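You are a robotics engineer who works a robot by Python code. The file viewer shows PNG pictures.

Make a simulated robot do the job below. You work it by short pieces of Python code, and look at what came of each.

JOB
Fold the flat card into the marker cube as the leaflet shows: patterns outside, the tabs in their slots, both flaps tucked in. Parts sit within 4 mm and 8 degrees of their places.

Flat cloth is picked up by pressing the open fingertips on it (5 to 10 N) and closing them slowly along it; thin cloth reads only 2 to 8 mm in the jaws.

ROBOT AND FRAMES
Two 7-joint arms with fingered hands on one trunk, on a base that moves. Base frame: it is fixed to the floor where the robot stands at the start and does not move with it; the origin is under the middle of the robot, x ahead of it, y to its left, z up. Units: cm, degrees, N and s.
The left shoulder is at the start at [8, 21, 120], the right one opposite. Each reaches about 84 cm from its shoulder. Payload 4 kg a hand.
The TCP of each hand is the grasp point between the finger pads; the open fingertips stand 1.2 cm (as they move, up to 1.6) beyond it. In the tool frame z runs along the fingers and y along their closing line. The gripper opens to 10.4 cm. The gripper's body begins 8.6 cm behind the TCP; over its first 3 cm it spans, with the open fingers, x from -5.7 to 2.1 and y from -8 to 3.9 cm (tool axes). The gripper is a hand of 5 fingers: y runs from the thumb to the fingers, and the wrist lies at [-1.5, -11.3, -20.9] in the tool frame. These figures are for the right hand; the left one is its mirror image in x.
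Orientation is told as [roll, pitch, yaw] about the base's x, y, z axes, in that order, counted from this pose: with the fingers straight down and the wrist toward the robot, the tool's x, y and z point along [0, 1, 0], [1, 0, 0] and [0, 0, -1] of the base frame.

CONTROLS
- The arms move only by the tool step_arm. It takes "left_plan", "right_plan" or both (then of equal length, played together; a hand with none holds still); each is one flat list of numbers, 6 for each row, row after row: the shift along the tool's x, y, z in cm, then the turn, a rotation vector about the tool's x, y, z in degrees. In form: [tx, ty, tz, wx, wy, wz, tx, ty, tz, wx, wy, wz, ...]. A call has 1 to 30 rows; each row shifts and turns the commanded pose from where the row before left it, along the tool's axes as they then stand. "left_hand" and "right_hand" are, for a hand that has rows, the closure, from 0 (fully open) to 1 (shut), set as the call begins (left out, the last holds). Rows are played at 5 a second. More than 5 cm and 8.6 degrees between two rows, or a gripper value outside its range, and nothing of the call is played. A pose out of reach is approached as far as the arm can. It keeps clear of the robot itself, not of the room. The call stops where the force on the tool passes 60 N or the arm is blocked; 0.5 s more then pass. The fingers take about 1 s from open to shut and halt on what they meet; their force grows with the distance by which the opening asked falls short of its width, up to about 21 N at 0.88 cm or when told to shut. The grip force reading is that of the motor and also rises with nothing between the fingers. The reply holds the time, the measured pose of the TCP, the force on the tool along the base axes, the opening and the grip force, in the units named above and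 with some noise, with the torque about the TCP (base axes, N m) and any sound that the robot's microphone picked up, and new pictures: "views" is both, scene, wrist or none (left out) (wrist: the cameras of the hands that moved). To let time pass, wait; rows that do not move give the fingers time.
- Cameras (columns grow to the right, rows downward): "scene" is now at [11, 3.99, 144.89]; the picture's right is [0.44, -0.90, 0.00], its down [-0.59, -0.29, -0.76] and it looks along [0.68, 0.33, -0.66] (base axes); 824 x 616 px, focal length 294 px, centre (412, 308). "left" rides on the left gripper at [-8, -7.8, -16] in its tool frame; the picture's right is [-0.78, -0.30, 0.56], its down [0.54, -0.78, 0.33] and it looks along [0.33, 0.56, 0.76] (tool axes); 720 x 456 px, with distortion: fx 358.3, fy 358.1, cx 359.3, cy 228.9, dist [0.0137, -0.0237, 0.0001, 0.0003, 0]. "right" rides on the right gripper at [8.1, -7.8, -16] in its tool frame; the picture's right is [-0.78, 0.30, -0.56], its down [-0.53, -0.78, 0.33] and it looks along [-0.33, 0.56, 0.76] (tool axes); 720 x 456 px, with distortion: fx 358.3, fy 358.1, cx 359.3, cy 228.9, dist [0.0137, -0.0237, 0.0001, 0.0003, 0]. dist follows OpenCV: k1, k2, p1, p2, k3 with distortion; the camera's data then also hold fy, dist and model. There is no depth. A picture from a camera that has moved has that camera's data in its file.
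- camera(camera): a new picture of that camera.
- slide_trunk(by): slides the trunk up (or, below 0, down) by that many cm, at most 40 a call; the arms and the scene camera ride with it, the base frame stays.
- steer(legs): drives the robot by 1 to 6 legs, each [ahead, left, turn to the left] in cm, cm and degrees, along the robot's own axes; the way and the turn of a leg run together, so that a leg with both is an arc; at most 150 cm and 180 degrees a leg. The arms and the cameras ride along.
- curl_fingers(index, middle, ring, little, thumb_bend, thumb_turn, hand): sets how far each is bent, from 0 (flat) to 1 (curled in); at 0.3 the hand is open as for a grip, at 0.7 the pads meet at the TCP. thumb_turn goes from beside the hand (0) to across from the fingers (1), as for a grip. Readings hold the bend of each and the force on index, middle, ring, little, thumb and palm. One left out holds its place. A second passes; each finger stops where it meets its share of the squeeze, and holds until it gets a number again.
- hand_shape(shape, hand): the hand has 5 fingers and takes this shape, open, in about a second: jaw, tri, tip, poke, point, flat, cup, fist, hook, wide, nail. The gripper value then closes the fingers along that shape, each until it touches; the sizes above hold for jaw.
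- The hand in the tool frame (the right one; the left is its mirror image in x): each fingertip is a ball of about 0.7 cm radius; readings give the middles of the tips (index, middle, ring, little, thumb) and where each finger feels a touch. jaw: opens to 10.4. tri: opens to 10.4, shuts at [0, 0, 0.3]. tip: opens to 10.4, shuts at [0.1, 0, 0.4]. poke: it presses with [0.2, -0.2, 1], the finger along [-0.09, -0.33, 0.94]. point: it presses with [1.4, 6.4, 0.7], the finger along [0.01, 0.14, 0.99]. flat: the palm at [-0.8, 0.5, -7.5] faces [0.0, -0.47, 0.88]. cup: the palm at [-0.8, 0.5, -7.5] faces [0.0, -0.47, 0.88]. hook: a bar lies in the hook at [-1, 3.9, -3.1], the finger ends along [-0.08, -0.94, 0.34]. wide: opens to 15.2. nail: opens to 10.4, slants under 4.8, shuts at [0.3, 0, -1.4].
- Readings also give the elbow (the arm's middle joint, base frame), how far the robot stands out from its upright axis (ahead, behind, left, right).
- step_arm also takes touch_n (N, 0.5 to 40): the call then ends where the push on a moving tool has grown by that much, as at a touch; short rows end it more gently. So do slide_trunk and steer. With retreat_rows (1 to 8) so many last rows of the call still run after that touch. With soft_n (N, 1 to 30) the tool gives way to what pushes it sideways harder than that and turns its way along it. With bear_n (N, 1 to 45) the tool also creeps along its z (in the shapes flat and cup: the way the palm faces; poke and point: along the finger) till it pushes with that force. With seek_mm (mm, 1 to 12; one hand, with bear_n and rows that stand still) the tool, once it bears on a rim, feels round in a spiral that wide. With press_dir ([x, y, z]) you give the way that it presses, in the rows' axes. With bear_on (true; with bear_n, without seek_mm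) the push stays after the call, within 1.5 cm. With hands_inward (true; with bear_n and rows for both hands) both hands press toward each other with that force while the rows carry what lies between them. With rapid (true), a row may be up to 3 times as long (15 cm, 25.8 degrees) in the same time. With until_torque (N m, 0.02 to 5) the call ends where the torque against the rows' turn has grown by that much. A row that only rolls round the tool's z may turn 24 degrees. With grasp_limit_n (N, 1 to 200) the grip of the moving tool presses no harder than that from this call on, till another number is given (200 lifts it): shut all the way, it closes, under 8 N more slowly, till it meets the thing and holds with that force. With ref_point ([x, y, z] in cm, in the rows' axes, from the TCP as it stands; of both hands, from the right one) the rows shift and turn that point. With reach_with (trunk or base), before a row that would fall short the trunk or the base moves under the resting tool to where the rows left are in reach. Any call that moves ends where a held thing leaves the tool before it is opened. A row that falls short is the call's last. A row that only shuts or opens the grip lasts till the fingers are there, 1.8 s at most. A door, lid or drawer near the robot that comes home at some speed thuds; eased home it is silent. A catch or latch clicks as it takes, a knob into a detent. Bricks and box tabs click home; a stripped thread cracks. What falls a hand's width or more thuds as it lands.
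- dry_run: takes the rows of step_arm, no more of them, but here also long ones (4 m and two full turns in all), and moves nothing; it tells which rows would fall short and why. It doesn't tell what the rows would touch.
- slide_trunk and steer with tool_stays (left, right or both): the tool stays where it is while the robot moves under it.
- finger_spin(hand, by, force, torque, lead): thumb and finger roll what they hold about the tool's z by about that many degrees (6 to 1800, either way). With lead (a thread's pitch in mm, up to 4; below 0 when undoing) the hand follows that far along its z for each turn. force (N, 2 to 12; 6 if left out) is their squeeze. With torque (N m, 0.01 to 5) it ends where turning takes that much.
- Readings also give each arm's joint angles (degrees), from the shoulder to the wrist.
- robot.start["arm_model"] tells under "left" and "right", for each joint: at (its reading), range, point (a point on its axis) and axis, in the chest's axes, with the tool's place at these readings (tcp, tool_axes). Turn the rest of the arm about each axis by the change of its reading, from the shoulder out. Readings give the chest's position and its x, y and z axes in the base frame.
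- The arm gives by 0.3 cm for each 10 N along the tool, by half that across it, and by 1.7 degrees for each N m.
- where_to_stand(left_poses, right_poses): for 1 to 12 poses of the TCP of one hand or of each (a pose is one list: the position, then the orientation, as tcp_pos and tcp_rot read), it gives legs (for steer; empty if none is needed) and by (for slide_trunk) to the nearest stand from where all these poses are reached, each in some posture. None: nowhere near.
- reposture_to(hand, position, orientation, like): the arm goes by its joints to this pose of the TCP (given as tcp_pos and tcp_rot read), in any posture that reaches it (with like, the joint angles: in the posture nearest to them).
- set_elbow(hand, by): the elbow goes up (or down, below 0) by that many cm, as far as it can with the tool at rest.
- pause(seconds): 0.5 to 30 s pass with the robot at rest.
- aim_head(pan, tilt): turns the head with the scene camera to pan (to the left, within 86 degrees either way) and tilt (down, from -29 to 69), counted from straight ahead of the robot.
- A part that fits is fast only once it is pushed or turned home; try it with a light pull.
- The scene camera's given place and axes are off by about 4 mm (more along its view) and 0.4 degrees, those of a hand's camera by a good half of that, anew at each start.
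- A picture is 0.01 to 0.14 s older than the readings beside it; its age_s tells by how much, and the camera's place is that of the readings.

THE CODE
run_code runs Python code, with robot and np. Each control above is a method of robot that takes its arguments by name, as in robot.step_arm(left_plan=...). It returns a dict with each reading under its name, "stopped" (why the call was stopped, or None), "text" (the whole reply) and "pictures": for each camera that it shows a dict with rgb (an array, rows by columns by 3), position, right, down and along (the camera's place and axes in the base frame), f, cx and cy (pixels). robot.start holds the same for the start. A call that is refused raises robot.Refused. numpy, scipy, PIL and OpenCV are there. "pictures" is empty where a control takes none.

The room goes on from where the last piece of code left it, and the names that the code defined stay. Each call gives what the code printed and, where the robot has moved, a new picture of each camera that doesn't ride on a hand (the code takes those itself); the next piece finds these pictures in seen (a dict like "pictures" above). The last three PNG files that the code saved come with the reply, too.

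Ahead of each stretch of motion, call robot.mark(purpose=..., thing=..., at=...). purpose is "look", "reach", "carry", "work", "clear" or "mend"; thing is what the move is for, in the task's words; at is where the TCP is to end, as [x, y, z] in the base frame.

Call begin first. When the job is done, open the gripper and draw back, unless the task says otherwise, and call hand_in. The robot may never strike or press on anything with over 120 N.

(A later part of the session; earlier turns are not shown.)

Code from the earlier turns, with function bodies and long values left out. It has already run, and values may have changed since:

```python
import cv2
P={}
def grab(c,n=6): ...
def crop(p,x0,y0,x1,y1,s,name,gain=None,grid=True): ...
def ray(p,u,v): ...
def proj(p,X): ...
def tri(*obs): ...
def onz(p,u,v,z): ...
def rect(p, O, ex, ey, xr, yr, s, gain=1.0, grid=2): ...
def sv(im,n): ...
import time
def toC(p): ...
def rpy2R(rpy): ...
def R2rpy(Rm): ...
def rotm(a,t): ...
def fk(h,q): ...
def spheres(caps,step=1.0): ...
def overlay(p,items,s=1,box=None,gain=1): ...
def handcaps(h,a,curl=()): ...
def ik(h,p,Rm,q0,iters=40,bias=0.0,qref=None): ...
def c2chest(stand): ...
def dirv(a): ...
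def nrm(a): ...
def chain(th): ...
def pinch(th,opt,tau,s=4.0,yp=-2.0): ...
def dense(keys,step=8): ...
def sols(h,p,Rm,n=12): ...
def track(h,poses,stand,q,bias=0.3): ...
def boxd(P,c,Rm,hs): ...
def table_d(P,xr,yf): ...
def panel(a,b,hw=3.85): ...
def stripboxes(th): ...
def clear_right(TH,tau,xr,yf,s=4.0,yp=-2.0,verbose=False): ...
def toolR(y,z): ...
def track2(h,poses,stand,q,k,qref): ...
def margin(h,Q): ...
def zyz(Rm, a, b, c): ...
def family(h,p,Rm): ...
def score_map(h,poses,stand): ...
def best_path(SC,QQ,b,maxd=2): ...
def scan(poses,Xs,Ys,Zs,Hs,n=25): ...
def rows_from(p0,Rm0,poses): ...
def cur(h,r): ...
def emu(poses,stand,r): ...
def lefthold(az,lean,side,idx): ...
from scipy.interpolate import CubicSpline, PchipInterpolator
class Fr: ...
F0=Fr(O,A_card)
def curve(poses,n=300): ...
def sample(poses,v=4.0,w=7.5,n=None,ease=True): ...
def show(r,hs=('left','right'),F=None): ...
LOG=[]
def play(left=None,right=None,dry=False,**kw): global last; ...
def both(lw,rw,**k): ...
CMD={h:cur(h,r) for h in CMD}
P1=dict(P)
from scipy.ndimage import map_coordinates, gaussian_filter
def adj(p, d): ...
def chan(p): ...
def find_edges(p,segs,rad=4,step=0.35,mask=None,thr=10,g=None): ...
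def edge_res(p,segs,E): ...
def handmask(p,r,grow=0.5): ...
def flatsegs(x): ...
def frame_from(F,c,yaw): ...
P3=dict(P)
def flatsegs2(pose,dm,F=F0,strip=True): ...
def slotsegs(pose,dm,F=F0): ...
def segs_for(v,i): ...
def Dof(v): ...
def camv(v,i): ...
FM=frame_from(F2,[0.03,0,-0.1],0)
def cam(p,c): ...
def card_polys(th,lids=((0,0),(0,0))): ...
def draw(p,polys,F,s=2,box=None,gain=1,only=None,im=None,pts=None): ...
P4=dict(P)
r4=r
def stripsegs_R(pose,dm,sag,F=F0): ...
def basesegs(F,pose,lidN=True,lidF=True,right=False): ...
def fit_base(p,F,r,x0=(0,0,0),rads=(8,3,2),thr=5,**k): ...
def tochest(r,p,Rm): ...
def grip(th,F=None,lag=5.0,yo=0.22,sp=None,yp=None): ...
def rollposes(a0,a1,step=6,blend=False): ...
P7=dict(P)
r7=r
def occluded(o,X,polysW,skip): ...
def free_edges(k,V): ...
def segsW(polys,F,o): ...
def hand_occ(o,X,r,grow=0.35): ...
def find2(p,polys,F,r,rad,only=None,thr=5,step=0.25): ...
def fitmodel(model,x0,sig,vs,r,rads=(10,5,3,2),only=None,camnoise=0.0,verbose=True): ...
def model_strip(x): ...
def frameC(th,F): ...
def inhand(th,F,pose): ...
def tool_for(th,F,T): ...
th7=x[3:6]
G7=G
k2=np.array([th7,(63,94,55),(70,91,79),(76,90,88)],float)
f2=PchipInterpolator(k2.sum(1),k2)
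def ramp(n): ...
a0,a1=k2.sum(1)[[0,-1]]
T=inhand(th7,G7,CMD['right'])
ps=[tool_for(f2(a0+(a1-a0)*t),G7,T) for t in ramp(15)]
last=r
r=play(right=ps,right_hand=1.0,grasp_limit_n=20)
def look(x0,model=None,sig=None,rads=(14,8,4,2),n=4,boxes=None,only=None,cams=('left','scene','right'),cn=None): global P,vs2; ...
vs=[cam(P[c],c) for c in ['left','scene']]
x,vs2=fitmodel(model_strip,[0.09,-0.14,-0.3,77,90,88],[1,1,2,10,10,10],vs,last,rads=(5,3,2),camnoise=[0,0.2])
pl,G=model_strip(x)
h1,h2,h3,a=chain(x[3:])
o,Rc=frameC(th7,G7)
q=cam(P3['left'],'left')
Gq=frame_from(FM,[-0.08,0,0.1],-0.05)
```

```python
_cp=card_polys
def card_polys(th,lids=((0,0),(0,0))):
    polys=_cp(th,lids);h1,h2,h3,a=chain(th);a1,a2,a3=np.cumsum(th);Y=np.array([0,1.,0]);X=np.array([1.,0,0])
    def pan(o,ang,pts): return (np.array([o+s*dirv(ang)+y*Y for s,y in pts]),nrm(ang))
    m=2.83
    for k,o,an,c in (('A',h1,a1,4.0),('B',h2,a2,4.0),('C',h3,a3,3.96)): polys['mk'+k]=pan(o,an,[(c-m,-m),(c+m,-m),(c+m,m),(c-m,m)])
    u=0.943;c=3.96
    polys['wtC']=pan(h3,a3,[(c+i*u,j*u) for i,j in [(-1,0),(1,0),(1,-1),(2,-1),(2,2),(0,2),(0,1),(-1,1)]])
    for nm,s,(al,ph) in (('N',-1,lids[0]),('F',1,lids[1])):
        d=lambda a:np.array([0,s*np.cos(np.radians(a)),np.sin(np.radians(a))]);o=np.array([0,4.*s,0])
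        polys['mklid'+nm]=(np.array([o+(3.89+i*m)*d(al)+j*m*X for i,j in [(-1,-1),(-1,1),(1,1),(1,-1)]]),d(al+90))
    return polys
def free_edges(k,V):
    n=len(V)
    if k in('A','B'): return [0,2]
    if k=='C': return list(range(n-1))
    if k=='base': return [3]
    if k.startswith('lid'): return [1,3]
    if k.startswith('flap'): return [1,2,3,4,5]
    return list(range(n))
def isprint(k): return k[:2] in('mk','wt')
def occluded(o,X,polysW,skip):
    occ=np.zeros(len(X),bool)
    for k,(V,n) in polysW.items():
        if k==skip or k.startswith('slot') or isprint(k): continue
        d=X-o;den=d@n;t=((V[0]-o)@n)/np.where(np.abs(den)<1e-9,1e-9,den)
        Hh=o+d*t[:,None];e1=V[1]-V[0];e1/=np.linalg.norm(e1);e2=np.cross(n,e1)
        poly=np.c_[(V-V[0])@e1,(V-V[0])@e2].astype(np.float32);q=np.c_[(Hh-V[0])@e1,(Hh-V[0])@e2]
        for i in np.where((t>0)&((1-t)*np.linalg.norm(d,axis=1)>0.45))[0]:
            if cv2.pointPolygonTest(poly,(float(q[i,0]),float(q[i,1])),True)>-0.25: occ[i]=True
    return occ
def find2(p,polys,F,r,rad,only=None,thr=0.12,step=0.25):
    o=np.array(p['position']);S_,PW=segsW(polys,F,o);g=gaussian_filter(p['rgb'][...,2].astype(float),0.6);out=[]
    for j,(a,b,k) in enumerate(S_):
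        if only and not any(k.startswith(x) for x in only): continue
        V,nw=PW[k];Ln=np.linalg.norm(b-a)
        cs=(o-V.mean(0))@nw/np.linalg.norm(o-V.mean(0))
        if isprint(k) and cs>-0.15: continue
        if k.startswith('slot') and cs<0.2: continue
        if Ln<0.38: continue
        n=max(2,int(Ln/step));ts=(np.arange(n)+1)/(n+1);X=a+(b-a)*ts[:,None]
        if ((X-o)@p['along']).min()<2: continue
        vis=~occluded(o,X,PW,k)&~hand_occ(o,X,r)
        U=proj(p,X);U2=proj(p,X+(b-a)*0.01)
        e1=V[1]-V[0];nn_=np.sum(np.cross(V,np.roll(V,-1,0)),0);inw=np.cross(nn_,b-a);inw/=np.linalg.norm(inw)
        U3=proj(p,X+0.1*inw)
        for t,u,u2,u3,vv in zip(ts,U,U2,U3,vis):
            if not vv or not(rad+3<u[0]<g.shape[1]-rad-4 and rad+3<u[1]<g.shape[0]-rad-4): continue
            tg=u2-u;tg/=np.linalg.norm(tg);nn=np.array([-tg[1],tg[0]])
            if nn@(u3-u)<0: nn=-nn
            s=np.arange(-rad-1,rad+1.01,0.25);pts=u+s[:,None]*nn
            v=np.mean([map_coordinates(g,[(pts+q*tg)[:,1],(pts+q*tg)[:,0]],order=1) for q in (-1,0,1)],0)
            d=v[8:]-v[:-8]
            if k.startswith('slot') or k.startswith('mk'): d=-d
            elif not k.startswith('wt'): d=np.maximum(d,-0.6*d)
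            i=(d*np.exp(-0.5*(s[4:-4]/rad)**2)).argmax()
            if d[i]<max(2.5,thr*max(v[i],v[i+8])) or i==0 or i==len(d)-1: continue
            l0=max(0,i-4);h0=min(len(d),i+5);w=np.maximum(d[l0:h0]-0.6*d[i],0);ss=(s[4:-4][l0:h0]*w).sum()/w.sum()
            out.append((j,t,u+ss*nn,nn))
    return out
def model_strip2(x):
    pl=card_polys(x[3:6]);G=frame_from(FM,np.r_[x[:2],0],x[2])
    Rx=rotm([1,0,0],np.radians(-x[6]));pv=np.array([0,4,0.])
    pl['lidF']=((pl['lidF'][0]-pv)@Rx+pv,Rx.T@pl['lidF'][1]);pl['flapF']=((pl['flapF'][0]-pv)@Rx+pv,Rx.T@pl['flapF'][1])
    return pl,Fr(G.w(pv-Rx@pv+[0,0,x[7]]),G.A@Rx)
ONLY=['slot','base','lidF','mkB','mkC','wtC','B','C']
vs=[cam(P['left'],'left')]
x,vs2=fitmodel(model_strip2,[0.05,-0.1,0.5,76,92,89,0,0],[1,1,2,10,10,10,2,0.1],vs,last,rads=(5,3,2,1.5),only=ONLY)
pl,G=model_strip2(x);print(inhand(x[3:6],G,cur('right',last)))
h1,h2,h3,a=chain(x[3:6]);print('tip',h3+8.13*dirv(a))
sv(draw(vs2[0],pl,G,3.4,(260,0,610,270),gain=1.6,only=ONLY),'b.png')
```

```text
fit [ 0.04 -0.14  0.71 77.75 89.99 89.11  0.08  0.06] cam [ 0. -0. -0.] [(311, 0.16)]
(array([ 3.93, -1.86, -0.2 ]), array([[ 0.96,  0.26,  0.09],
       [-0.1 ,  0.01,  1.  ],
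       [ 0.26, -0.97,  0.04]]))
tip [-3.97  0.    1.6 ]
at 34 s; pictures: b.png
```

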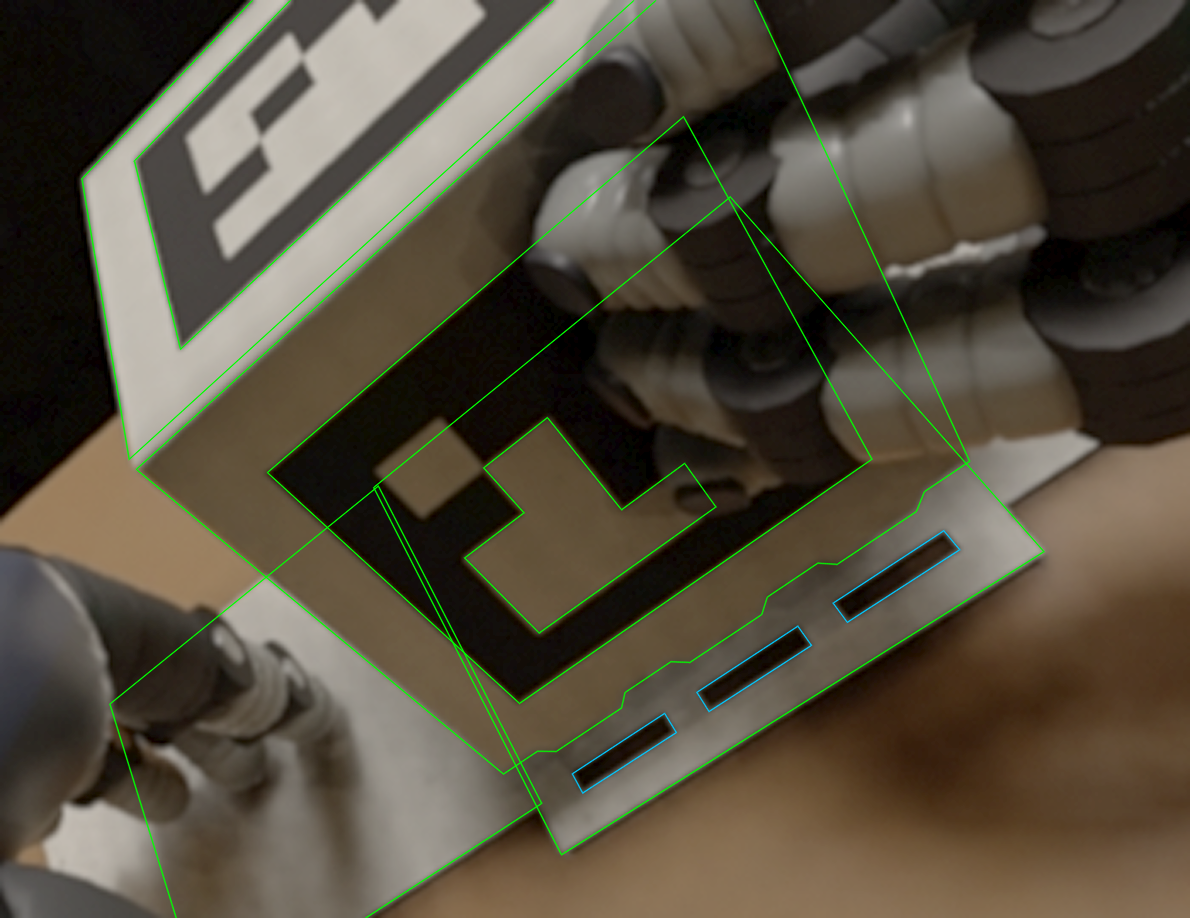

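```python
def goto_th(x,G,th1,n,**kw):
    th0=np.array(x[3:6]);th1=np.array(th1,float)
    meas=cur('right',last)
    T=inhand(th0,G,CMD['right'])
    ps=[tool_for(th0+(th1-th0)*t,G,T) for t in ramp(n)]
    robot.mark(purpose="work",thing="tabs of the last wall",at=ps[-1][0].round(1).tolist())
    r=play(right=ps,**kw);show(r);return r
def lookL(x0,rads=(5,3,2,1.5),n=5):
    global P
    P=dict(P);P['left']=grab('left',n)
    x,vs2=fitmodel(model_strip2,x0,[1,1,2,10,10,10,2,0.1],[cam(P['left'],'left')],last,rads=rads,only=ONLY)
    pl,G=model_strip2(x);h1,h2,h3,a=chain(x[3:6]);print('tip',h3+8.13*dirv(a),'inhand',inhand(x[3:6],G,cur('right',last))[0])
    sv(draw(vs2[0],{},G,6,(385,110,585,270),gain=1.6),'a.png')
    sv(draw(vs2[0],pl,G,3.4,(260,0,610,270),gain=1.6,only=ONLY),'b.png')
    return x,G
x8,G8=x,G
r=goto_th(x,G,(87.3,90,90),5)
x,G=lookL(np.r_[x[:3],87.3,90,90,x[6:]])
```

```text
t 35.6 stopped None []
  left tcp [-5.7   7.29  1.74] err [ 0.08 -0.17  0.08] [-0.2  0.1 -0.6] F [-1.2 -2.   6. ] T [ 0.06 -0.41 -0.07] gap 10.41 ff [0.0, 6.6, 0.0, 0.0, 0.0, 0.0] 
     q [14.0, 55.3, -46.9, 50.6, 62.3, -72.1, -54.1] elbow [-35. -15.  20.]
  right tcp [-3.98 -2.13  4.65] err [-0.02 -0.22  0.02] [-0.1  0.4  0.2] F [ 0.3  2.8 -0.8] T [-0.    0.03  0.03] gap 0.0 ff [14.6, 3.0, 1.8, 0.0, 19.4, 0.0] 
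     q [47.4, 49.2, -115.0, 89.1, -103.1, -9.2, 54.5] elbow [ 26. -44.  19.]
fit [ 0.08 -0.13  0.74 87.53 89.04 91.08 -0.07  0.11] cam [-0.  0. -0.] [(306, 0.14)]
tip [-3.97  0.    0.35] inhand [ 3.94 -1.94 -0.28]
at 36 s; pictures: scene, a.png, b.png
```

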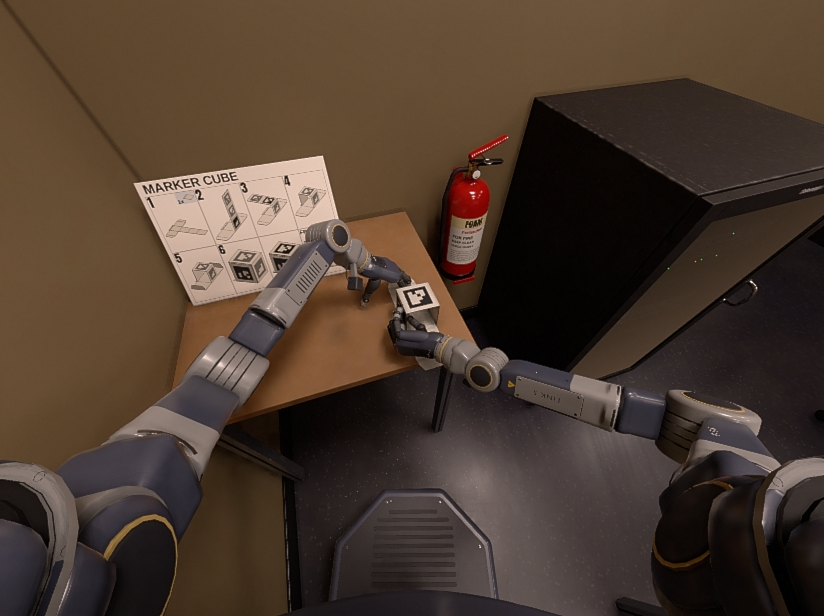

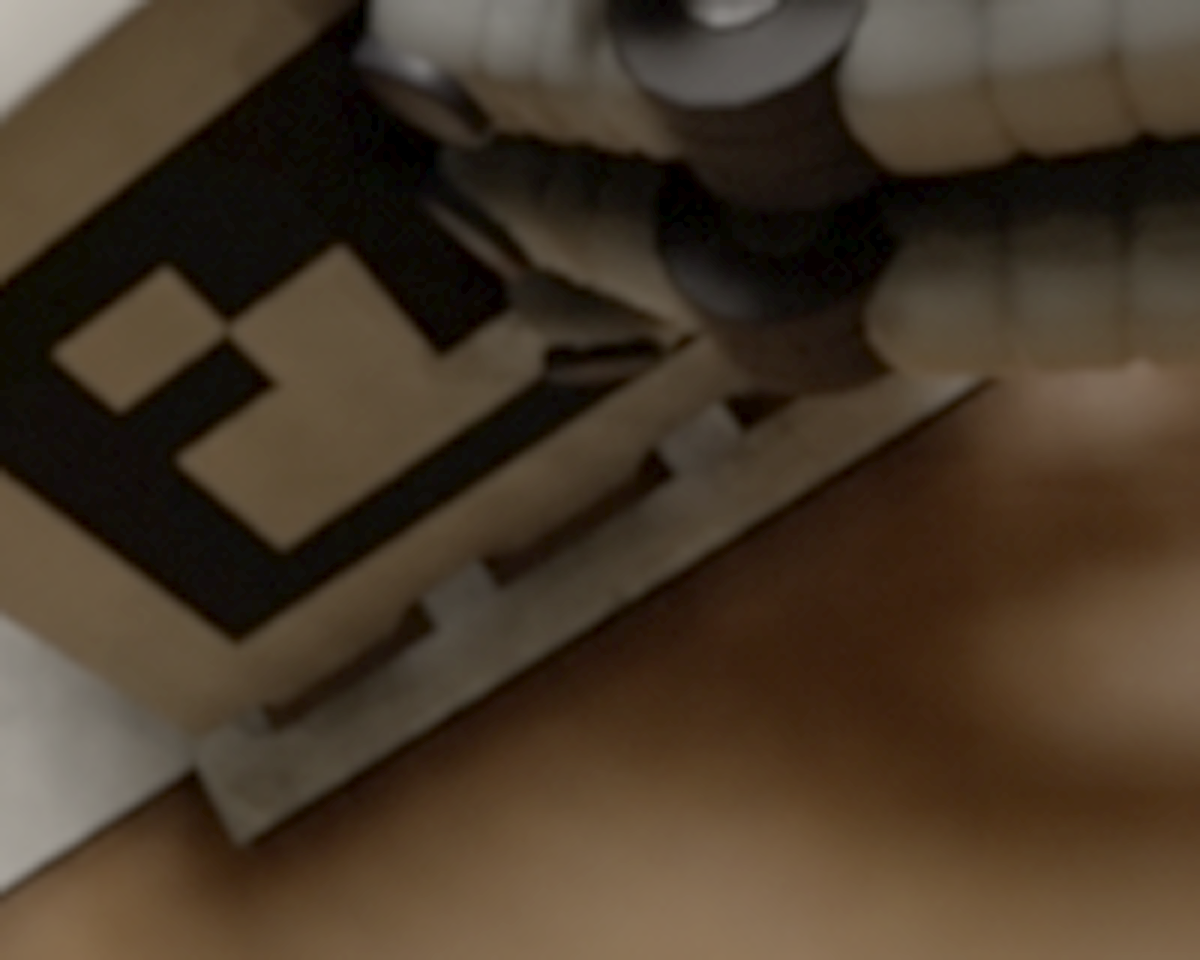

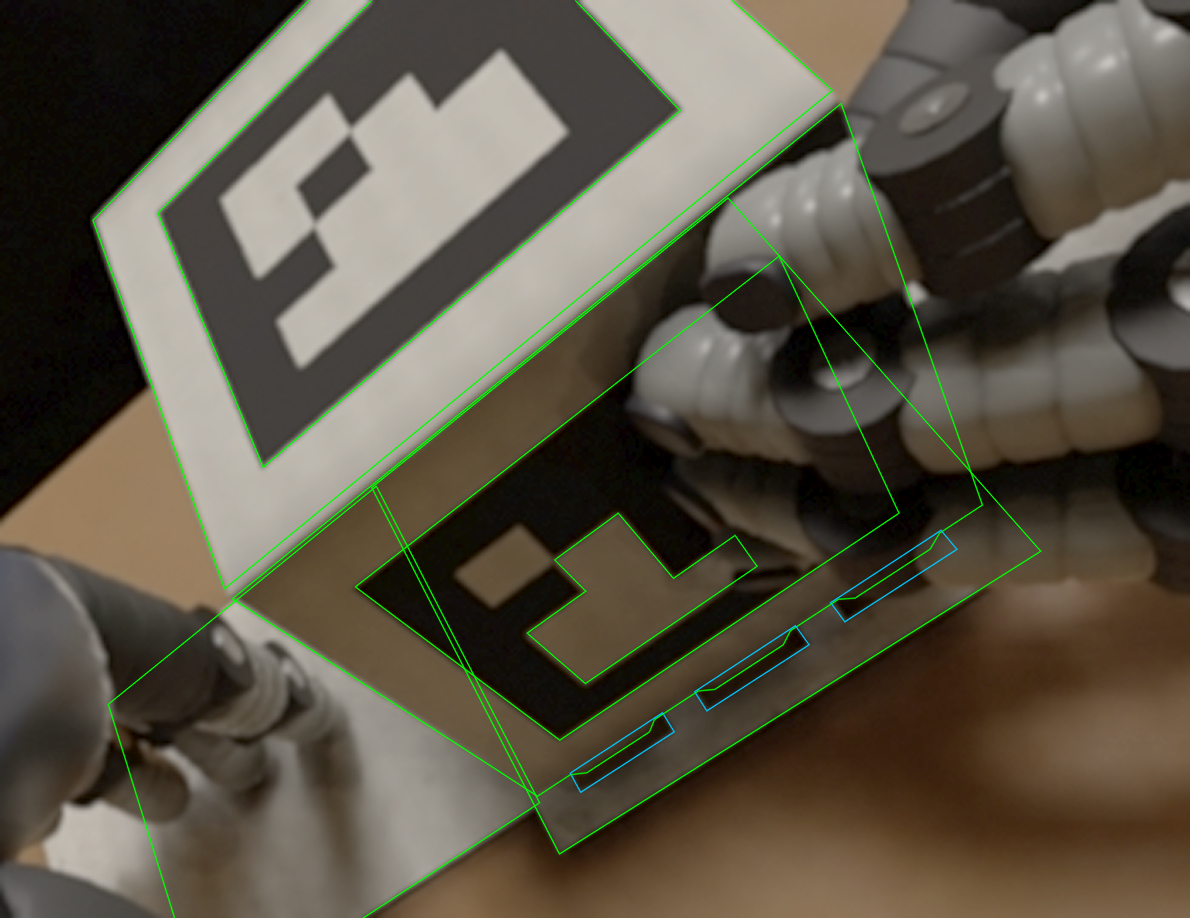

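```python
x9,G9=x,G
r=goto_th(x,G,(90,90,90),3)
print(r['text'][:200])
x,G=lookL(np.r_[x[:3],90,90,90,x[6:]])
print([k for k in r if k not in LOG[0]])
```

```text
t 36.8 stopped None [('heard', 'click, click, click')]
  left tcp [-5.69  7.28  1.71] err [ 0.09 -0.18  0.05] [-0.1  0.1 -0.7] F [-0.7 -1.7  6. ] T [ 0.02 -0.36 -0.06] gap 10.41 ff [0.0, 6.4, 0.0, 0.0, 0.0, 0.0] 
     q [13.9, 55.3, -46.9, 50.3, 62.4, -72.1, -54.4] elbow [-35. -14.  20.]
  right tcp [-4.2  -2.15  4.14] err [-0.05 -0.23 -0.01] [-0.2  0.2  0. ] F [-0.2  2.3  2.3] T [0.03 0.04 0.01] gap 0.0 ff [14.9, 4.3, 1.2, 0.1, 19.8, 0.1] 
     q [50.6, 42.0, -110.0, 89.3, -102.7, -1.1, 44.6] elbow [ 24. -46.  16.]
t: 36.8
left_tcp_pos: [75.08, 36.65, 83.83]
left_tcp_rot: [1.7, 3.8, -71.1]
left_force: [-1.8, 0.1, 6.0]
left_still pressing with: 7
left_ft_torque: [-0.34, -0.13, -0.06]
left_finger_gap: 10.41
left_g
fit [ 0.1  -0.14  0.81 90.82 89.16 90.59 -0.16  0.12] cam [ 0.  0. -0.] [(285, 0.21)]
tip [-4.03  0.   -0.13] inhand [ 3.97 -1.93 -0.26]
['left_still pressing with', 'left_touch', 'right_touch', 'heard']
at 37 s; pictures: scene, a.png, b.png
```

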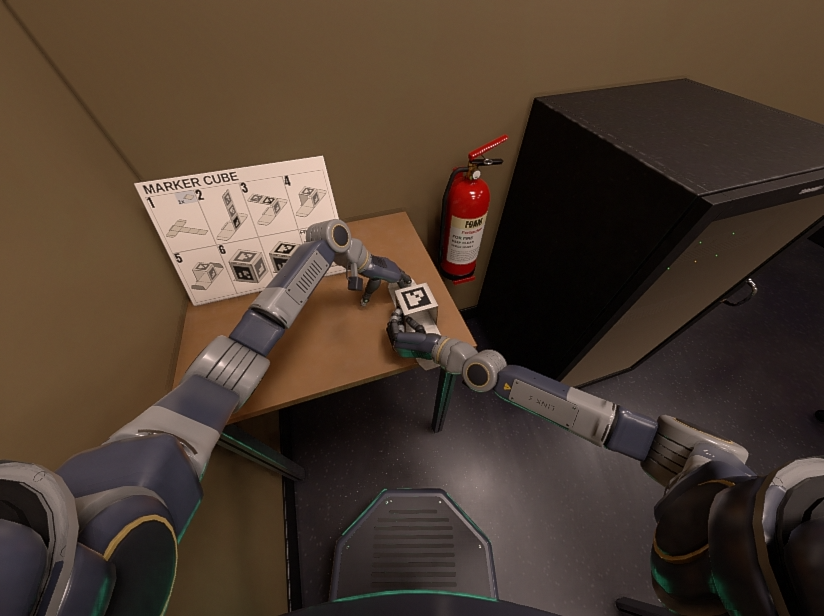

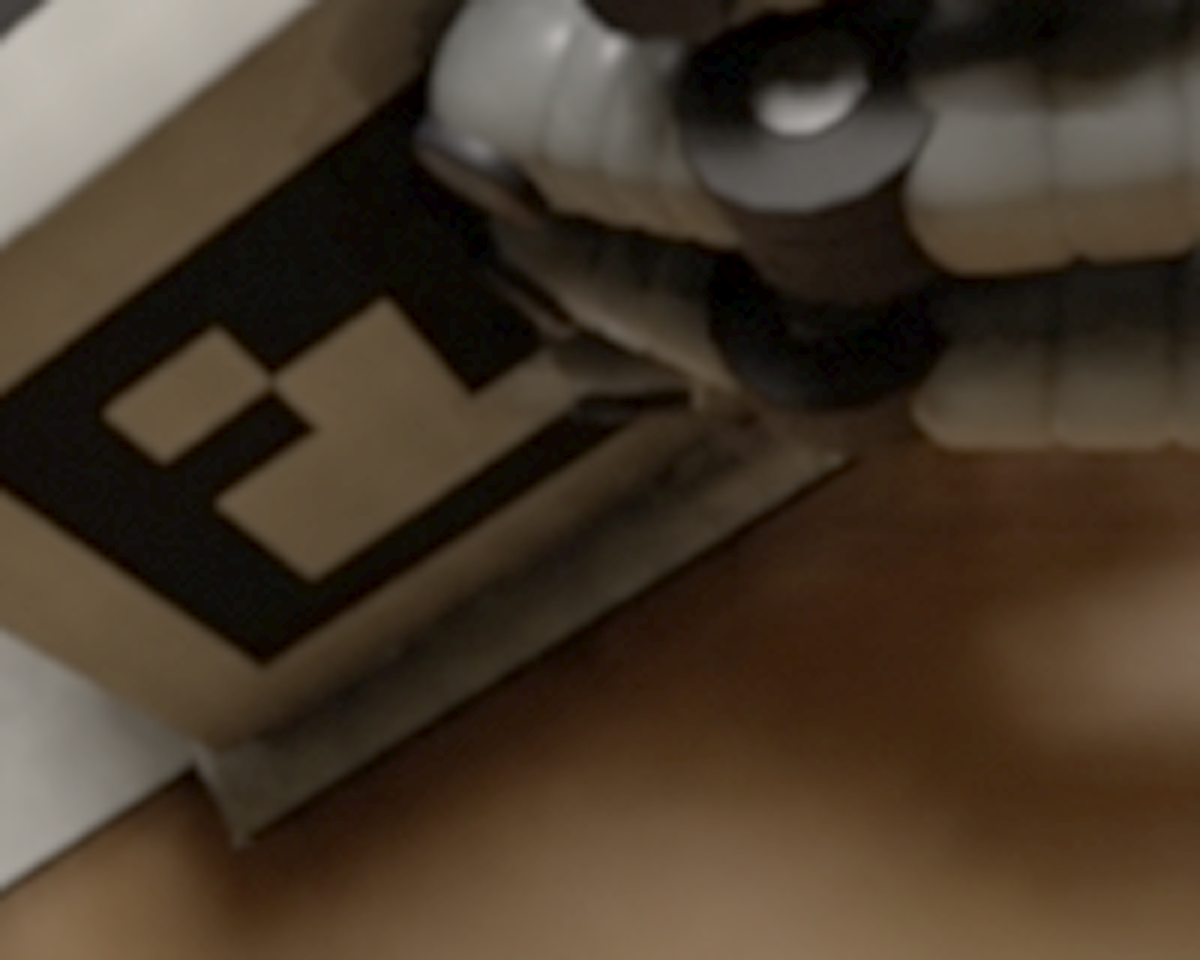

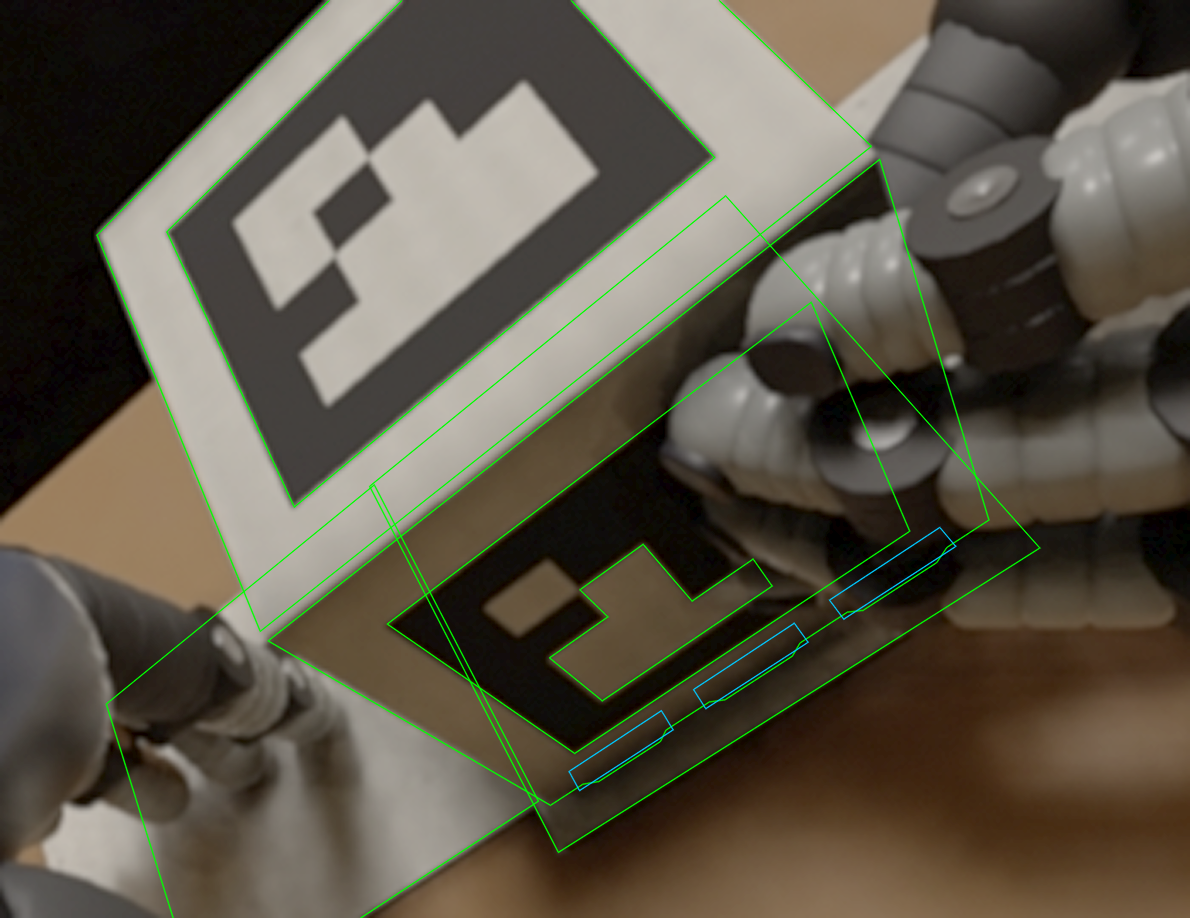

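```python
x10,G10=x,G
robot.mark(purpose="clear",thing="last wall of the card",at=CMD['right'][0].round(1).tolist())
r=play(right=[CMD['right']],right_hand=0.72);show(r);print(r.get('right_touch'),r['right_fingertips'])
x,G=lookL(np.r_[x[:3],88,92,88,x[6:]],rads=(14,8,4,2,1.5))
```

```text
t 38.3 stopped None []
  left tcp [-5.63  7.3   1.71] err [ 0.15 -0.16  0.05] [-0.1 -0.  -0.6] F [-0.6 -1.3  8.4] T [ 0.07 -0.51 -0.05] gap 10.41 ff [0.0, 7.8, 0.0, 0.0, 0.0, 0.0] 
     q [13.9, 55.3, -46.8, 50.4, 62.3, -72.0, -54.3] elbow [-35. -15.  20.]
  right tcp [-4.33 -2.04  4.13] err [-0.17 -0.13 -0.02] [-0.2  0.1 -0.1] F [-0.2 -0.5  0.1] T [-0.01 -0.03  0.  ] gap 2.74 ff [0.1, 0.0, 0.1, 0.1, 0.0, 0.0] 
     q [50.7, 41.8, -110.0, 89.2, -102.8, -1.0, 44.5] elbow [ 24. -46.  16.]
None [[0.61, 2.21, 0.46], [-1.08, 2.14, 0.37], [-2.7, 2.18, -0.02], [-4.38, 2.34, -1.24], [-0.02, -2.27, 0.31]]
fit [ 0.12 -0.11  0.99 91.25 89.14 90.63 -0.14  0.13] cam [-0.  0. -0.] [(312, 0.25)]
tip [-4.03  0.   -0.19] inhand [ 3.92 -1.85 -0.37]
at 38 s; pictures: scene, a.png, b.png
```

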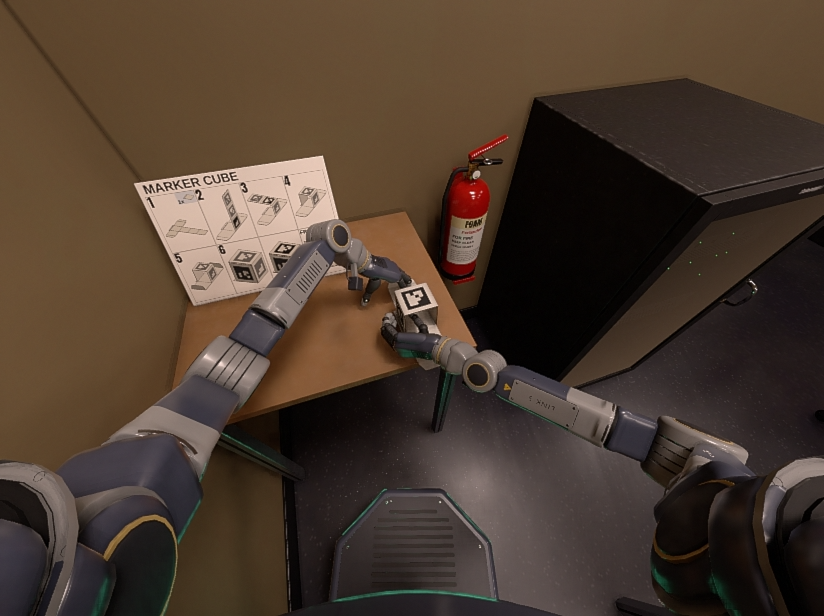

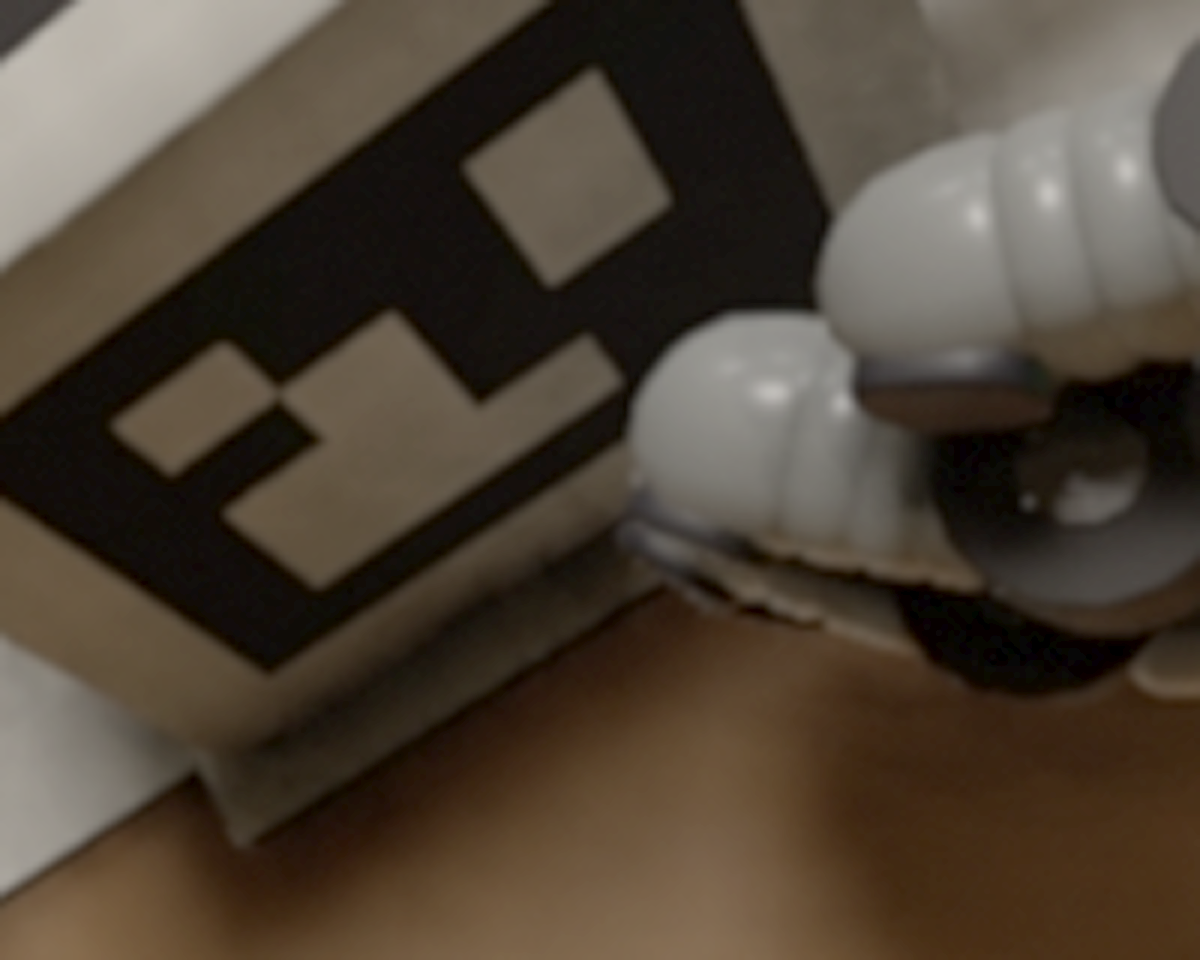

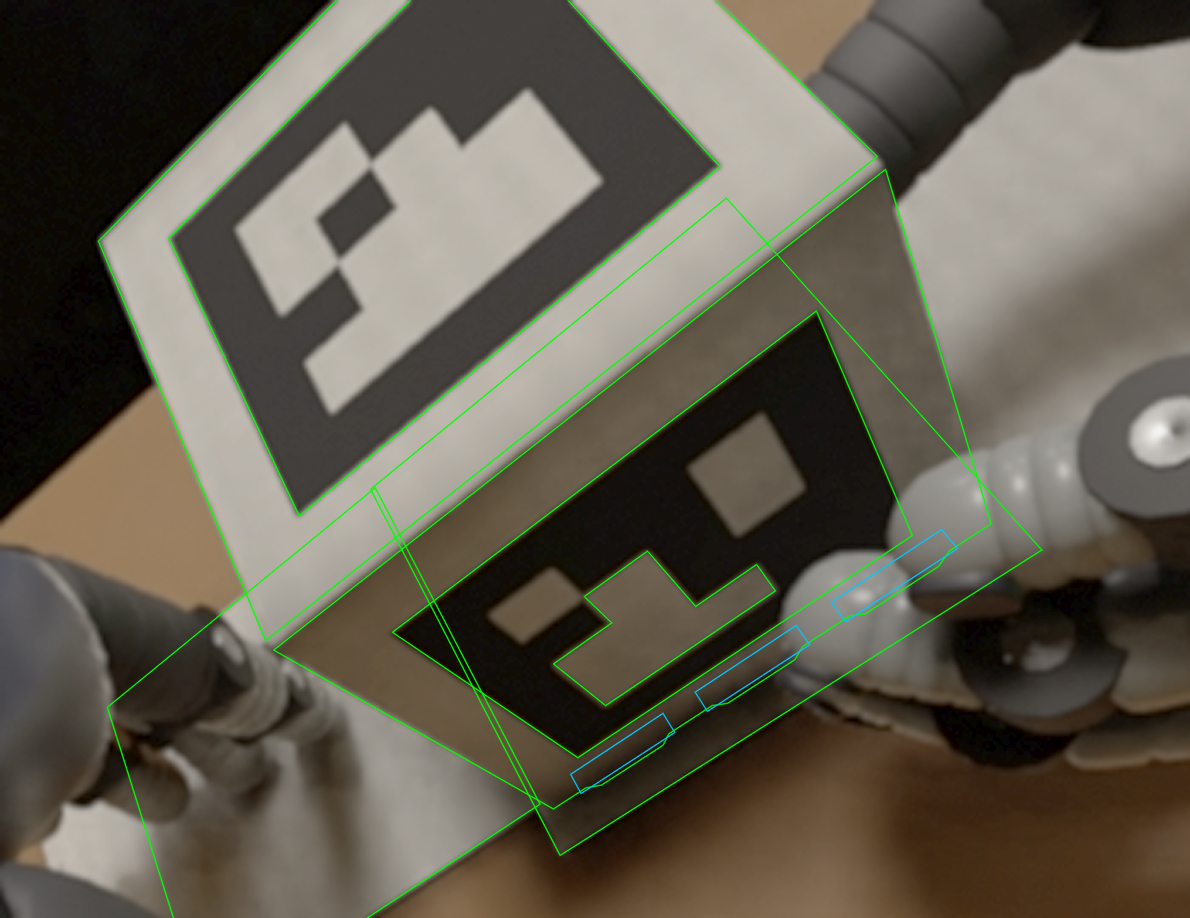

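```python
x11,G11=x,G
def toolview(p,h,r,xplane,name=None,s=55):
    pp,Rm=cur(h,r);return rect(p,pp+Rm[:,0]*xplane,Rm[:,1],-Rm[:,2],(-9,9),(-2,11),s,1.7,grid=1)
sv(toolview(cam(P1['left'],'left'),'left',LOG[0]|{'left_tcp_pos':F0.w([-6.64,2.72,10.75]).tolist(),'left_tcp_rot':LOG[0]['left_tcp_rot']},0),'a.png')
pp,Rm=cur('left',r7);q=vs2_=cam(P7['right'],'right');q=dict(q);q['position']=q['position']+np.array([0.3,-0.05,0.02])
sv(rect(q,pp,Rm[:,1],-Rm[:,2],(-14,9),(-2,20),45,1.7,grid=1),'b.png')
q=dict(P4['right']);q['cx']+=5;q['cy']+=4
sv(toolview(q,'right',r4,0.3),'c.png')
```

```text
at 38 s; pictures: a.png, b.png, c.png
```

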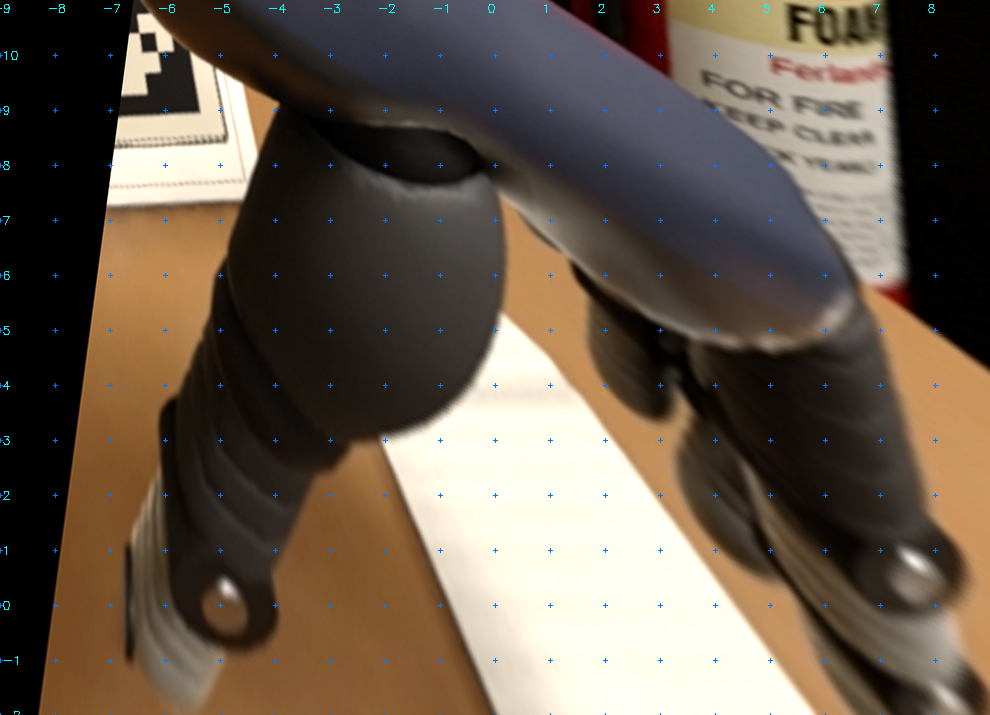

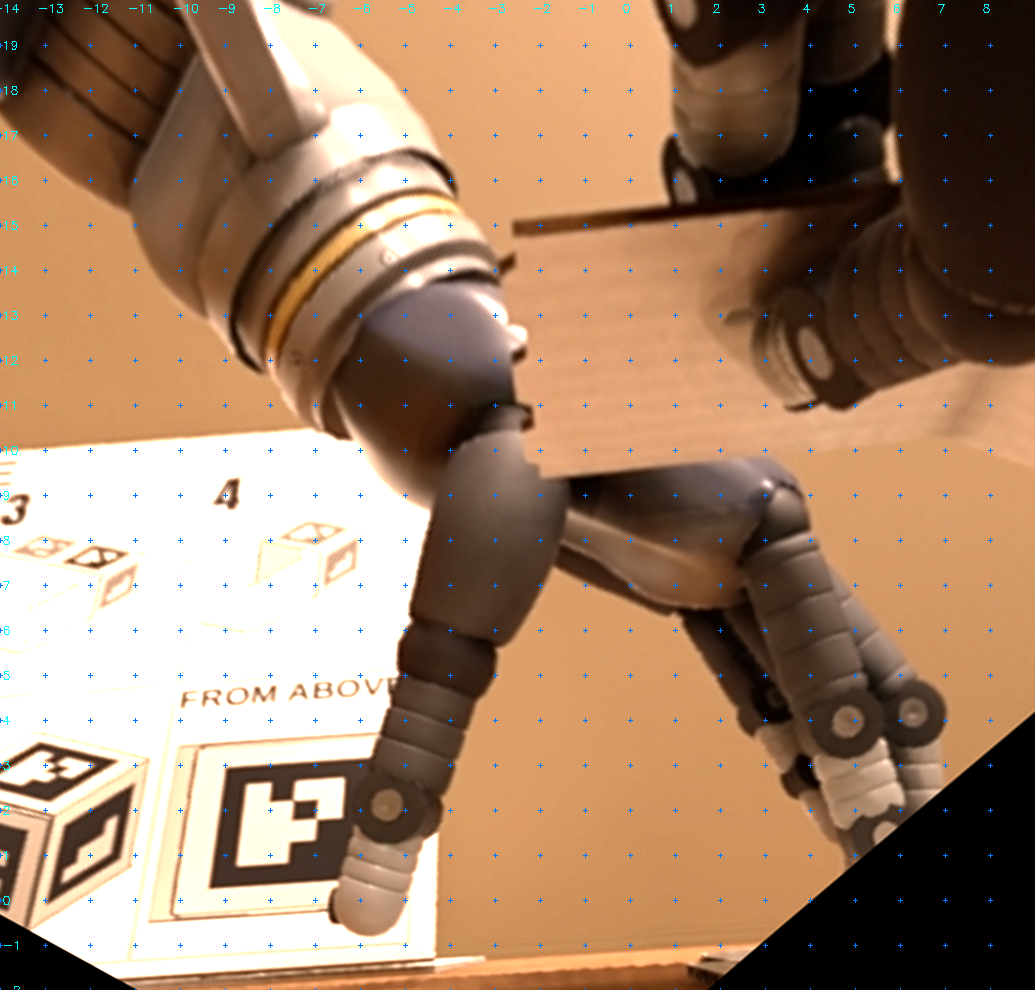

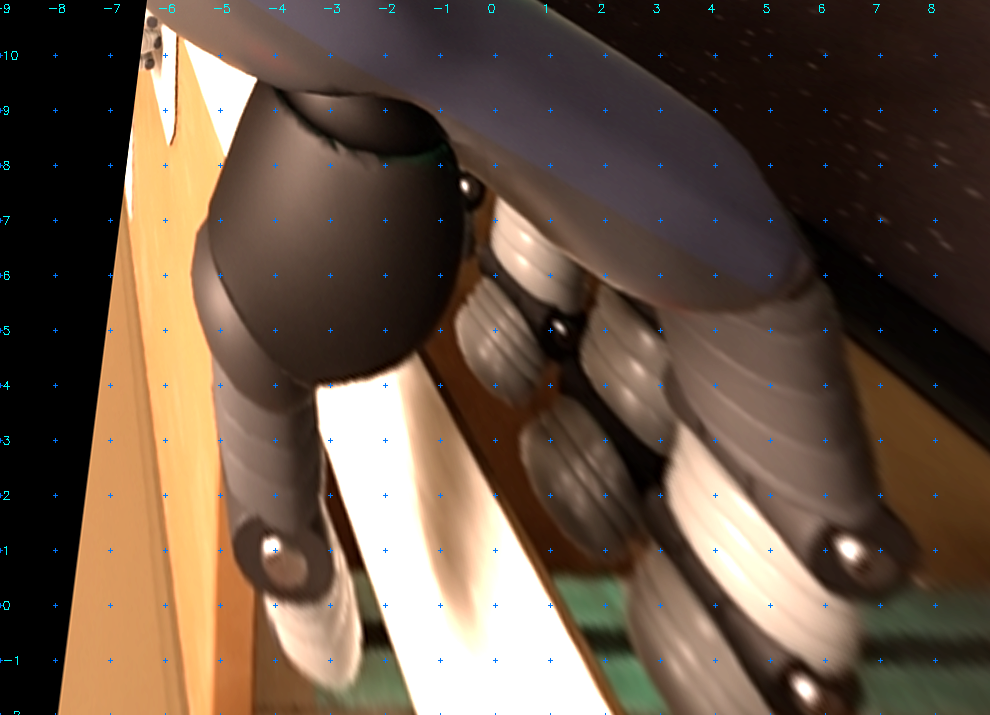

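```python
Xv=np.array([1.,0,0])
def dl(s,a): a=np.radians(a); return np.array([0,s*np.cos(a),np.sin(a)])
def crease(s,al): return np.array([0,4.*s,0])+7.78*dl(s,al)
def flap_pinch(s,al,ph,lag=0,d=1.65,xp=2.2,tau=0,yo=0.0):
    f=dl(s,al+ph);p=crease(s,al)+d*f+xp*Xv
    fh=dl(s,al+ph+lag);nin=dl(s,al+ph+lag+90)
    y=nin if s<0 else -nin
    t=np.radians(tau);z=-Xv*np.cos(t)-fh*np.sin(t)
    return p+yo*y,toolR(y,z)
def leftgrip(): return np.array([0,-1.0,6.5]),toolR([1,0,0],[0,0,-1])
seq=[flap_pinch(-1,25*t**2,108*t,11*min(1,4*t)) for t in np.linspace(0,1,13)]
a_=flap_pinch(-1,25,108,11);b_=flap_pinch(1,0,0)
seq+=sample([a_,(a_[0]+[4,0,0],a_[1]),(b_[0]+[4,0,0],b_[1]),b_],v=6,w=12,ease=False)
seq+=[flap_pinch(1,25*t**2,108*t,11*min(1,4*t)) for t in np.linspace(0,1,13)]
chest=FM.l(last['chest position']);print(chest,len(seq))
hd=np.degrees(np.arctan2(*(np.array(last['chest axes'][0])@FM.A)[[0,1]]*[-1,1]));print(hd)
res=[];t0=time.time()
for dz in [0,-10]:
 stand=(chest[0],chest[1],chest[2]+dz,hd)
 for X in [-5,0,5]:
  for Y in [-6,-2,2]:
   for Zh in [10,15]:
    for yaw in [-15,-30,-45,-60]:
     Tt=Fr([X,Y,Zh],rotm([0,0,1],np.radians(yaw)))
     o=score_map('left',[Tt.w(*leftgrip())],stand)
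     if o is None: continue
     sl_=o[0][0,1].max()
     if sl_<3: continue
     o=score_map('right',[Tt.w(*q) for q in seq],stand)
     if o is None: continue
     for b in [0,1]:
        v_,path=best_path(o[0],o[1],b)
        if v_>0:
            Q=o[1][np.arange(len(path)),b,path];res.append((round(v_),round(sl_),dz,(X,Y,Zh,yaw),b,Q[0].round(),Q[12].round(),Q[-13].round(),Q[-1].round()))
print(time.time()-t0)
res.sort(key=lambda r:-min(r[0],r[1]))
for r_ in res[:30]: print(*r_)
```

```text
[-18.25 -52.5   37.82] 32
-18.365412457090514
7.019453525543213
21 29 -10 (-5, -2, 15, -15) 1 [ 39.  17. -51.  85. 140. -80. -91.] [ 40.  44. -50. 117.  75. -80. 118.] [  3.  77. -25.  25.  77. -93. 100.] [  5.  47. -16.  47. 132. -65. -59.]
13 33 -10 (-5, -2, 10, -15) 1 [  47.   20.  -66.   76.  146.  -83. -102.] [ 17.  23. -21. 116.  60. -93. 102.] [ -6.  73.  21.  23.  33. -97.  90.] [-22.  57.  70.  38.  65. -92. -63.]
12 21 -10 (5, 2, 15, -30) 1 [ 41.  19. -45.  82. 140. -74. -95.] [ 18.  34. -15. 114.  55. -94. 113.] [  6.  82.  24.  14.  29. -93.  94.] [-12.  61.  68.  41.  65. -86. -60.]
9 28 -10 (0, -2, 15, -15) 1 [ 33.  18. -35.  81. 137. -88. -84.] [ 26.  35. -21. 113.  71. -98. 107.] [  1.  83.  16.  11.  37. -98.  89.] [-16.  61.  68.  40.  63. -94. -55.]
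4 21 -10 (-5, -6, 15, -45) 1 [  49.   58. -130.  108. -121.  -60.  162.] [ -1.  26. -39. 138.  10. -96. 152.] [  8.  45.  -6.  86.  51. -97. 137.] [ -1.  16.  -0.  92. 115. -37. -57.]
2 39 0 (-5, -6, 15, -15) 1 [  44.   60. -132.   74. -148.  -89. -153.] [  43.  113. -136.  121.  -94.  -21.  -40.] [  11.   94. -145.   40. -161.  -66.   73.] [  25.   54.  -86.   43. -161.  -69.  -92.]
2 38 0 (-5, -2, 15, -15) 1 [  37.   60. -128.   66. -144.  -90. -149.] [  35.  115. -138.  113.  -97.  -24.  -30.] [   3.   85. -145.   16. -162.  -76.   78.] [  12.   57.  -79.   25. -161.  -75.  -88.]
2 37 0 (5, -6, 15, -30) 1 [  60.   58. -132.   78. -150.  -85. -154.] [  58.  110. -134.  124.  -79.  -19.  -56.] [  26.   97. -145.   48. -160.  -61.   71.] [  43.   53.  -89.   49. -160.  -65.  -95.]
2 34 0 (5, -2, 15, -30) 1 [  52.   58. -128.   71. -146.  -86. -153.] [  46.  115. -139.  118.  -79.  -24.  -46.] [  20.   91. -145.   32. -161.  -67.   76.] [  31.   55.  -84.   36. -159.  -69.  -93.]
2 19 -10 (-5, -2, 15, -45) 1 [  41.   60. -125.  102. -116.  -61.  165.] [ -2.  29. -34. 130.  13. -92. 149.] [  5.  50.  -5.  76.  50. -93. 134.] [ -3.  23.  -0.  83. 118. -36. -61.]
2 31 -10 (5, -6, 10, -30) 1 [  61.   66. -133.   88. -144.  -82. -156.] [  64.  119. -124.  128.  -91.  -14.  -35.] [  28.  104. -143.   51. -161.  -62.   76.] [  46.   57.  -90.   59. -158.  -58.  -93.]
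2 13 -10 (5, -6, 15, -60) 1 [  62.   55. -131.  110. -120.  -59.  157.] [ -8.  22. -22. 139.   0. -99. 147.] [  17.   42.   -0.   91.   48. -100.  138.] [ -2.  13.  15.  96. 111. -37. -56.]
1 44 0 (-5, -6, 10, -15) 1 [  40.   53. -132.   62. -150.  -95. -153.] [  47.   97. -135.  116.  -97.  -14.  -50.] [   9.   87. -146.   33. -161.  -66.   69.] [  17.   51.  -83.   28. -162.  -78.  -93.]
1 45 0 (0, -6, 10, -15) 1 [  44.   54. -132.   58. -151. -101. -147.] [  51.  102. -139.  112. -124.  -22.  -23.] [  11.   83. -146.   23. -163.  -75.   69.] [  16.   53.  -83.   18. -162.  -86.  -88.]
1 41 0 (0, -6, 15, -15) 1 [  48.   62. -132.   70. -149.  -95. -147.] [  49.  115. -139.  116. -118.  -27.  -19.] [  13.   91. -145.   31. -163.  -74.   72.] [  26.   57.  -87.   36. -161.  -76.  -87.]
1 41 0 (5, -6, 10, -30) 1 [  55.   53. -135.   66. -149.  -93. -156.] [  57.   99. -139.  119.  -77.  -19.  -67.] [  25.   90. -146.   42. -159.  -60.   68.] [  36.   50.  -87.   37. -161.  -74.  -96.]
1 39 0 (5, -2, 10, -30) 1 [  46.   53. -130.   59. -144.  -93. -154.] [  51.   99. -137.  113.  -77.  -18.  -60.] [  17.   83. -146.   24. -160.  -68.   73.] [  22.   53.  -79.   19. -160.  -79.  -93.]
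1 35 -10 (0, -6, 10, -15) 1 [  51.   68. -131.   80. -147.  -90. -146.] [  61.  115. -121.  119. -150.  -20.   16.] [  14.   98. -144.   35. -163.  -75.   75.] [  31.   61.  -88.   46. -160.  -68.  -85.]
1 29 -10 (5, -2, 10, -30) 1 [  53.   66. -129.   81. -140.  -82. -154.] [  54.  121. -127.  121.  -90.  -16.  -30.] [  21.   98. -144.   36. -161.  -68.   80.] [  36.   58.  -81.   47. -162.  -60.  -90.]
0 26 -10 (-5, -6, 10, -45) 1 [  53.   48. -132.   99. -133.  -61.  169.] [ 25.  13. -65. 137.   5. -81. 147.] [  4.  38.  -0.  85.  48. -94. 130.] [ -1.  13.  -0.  85. 125. -42. -70.]
at 38 s; pictures: none, as the robot has not moved
```

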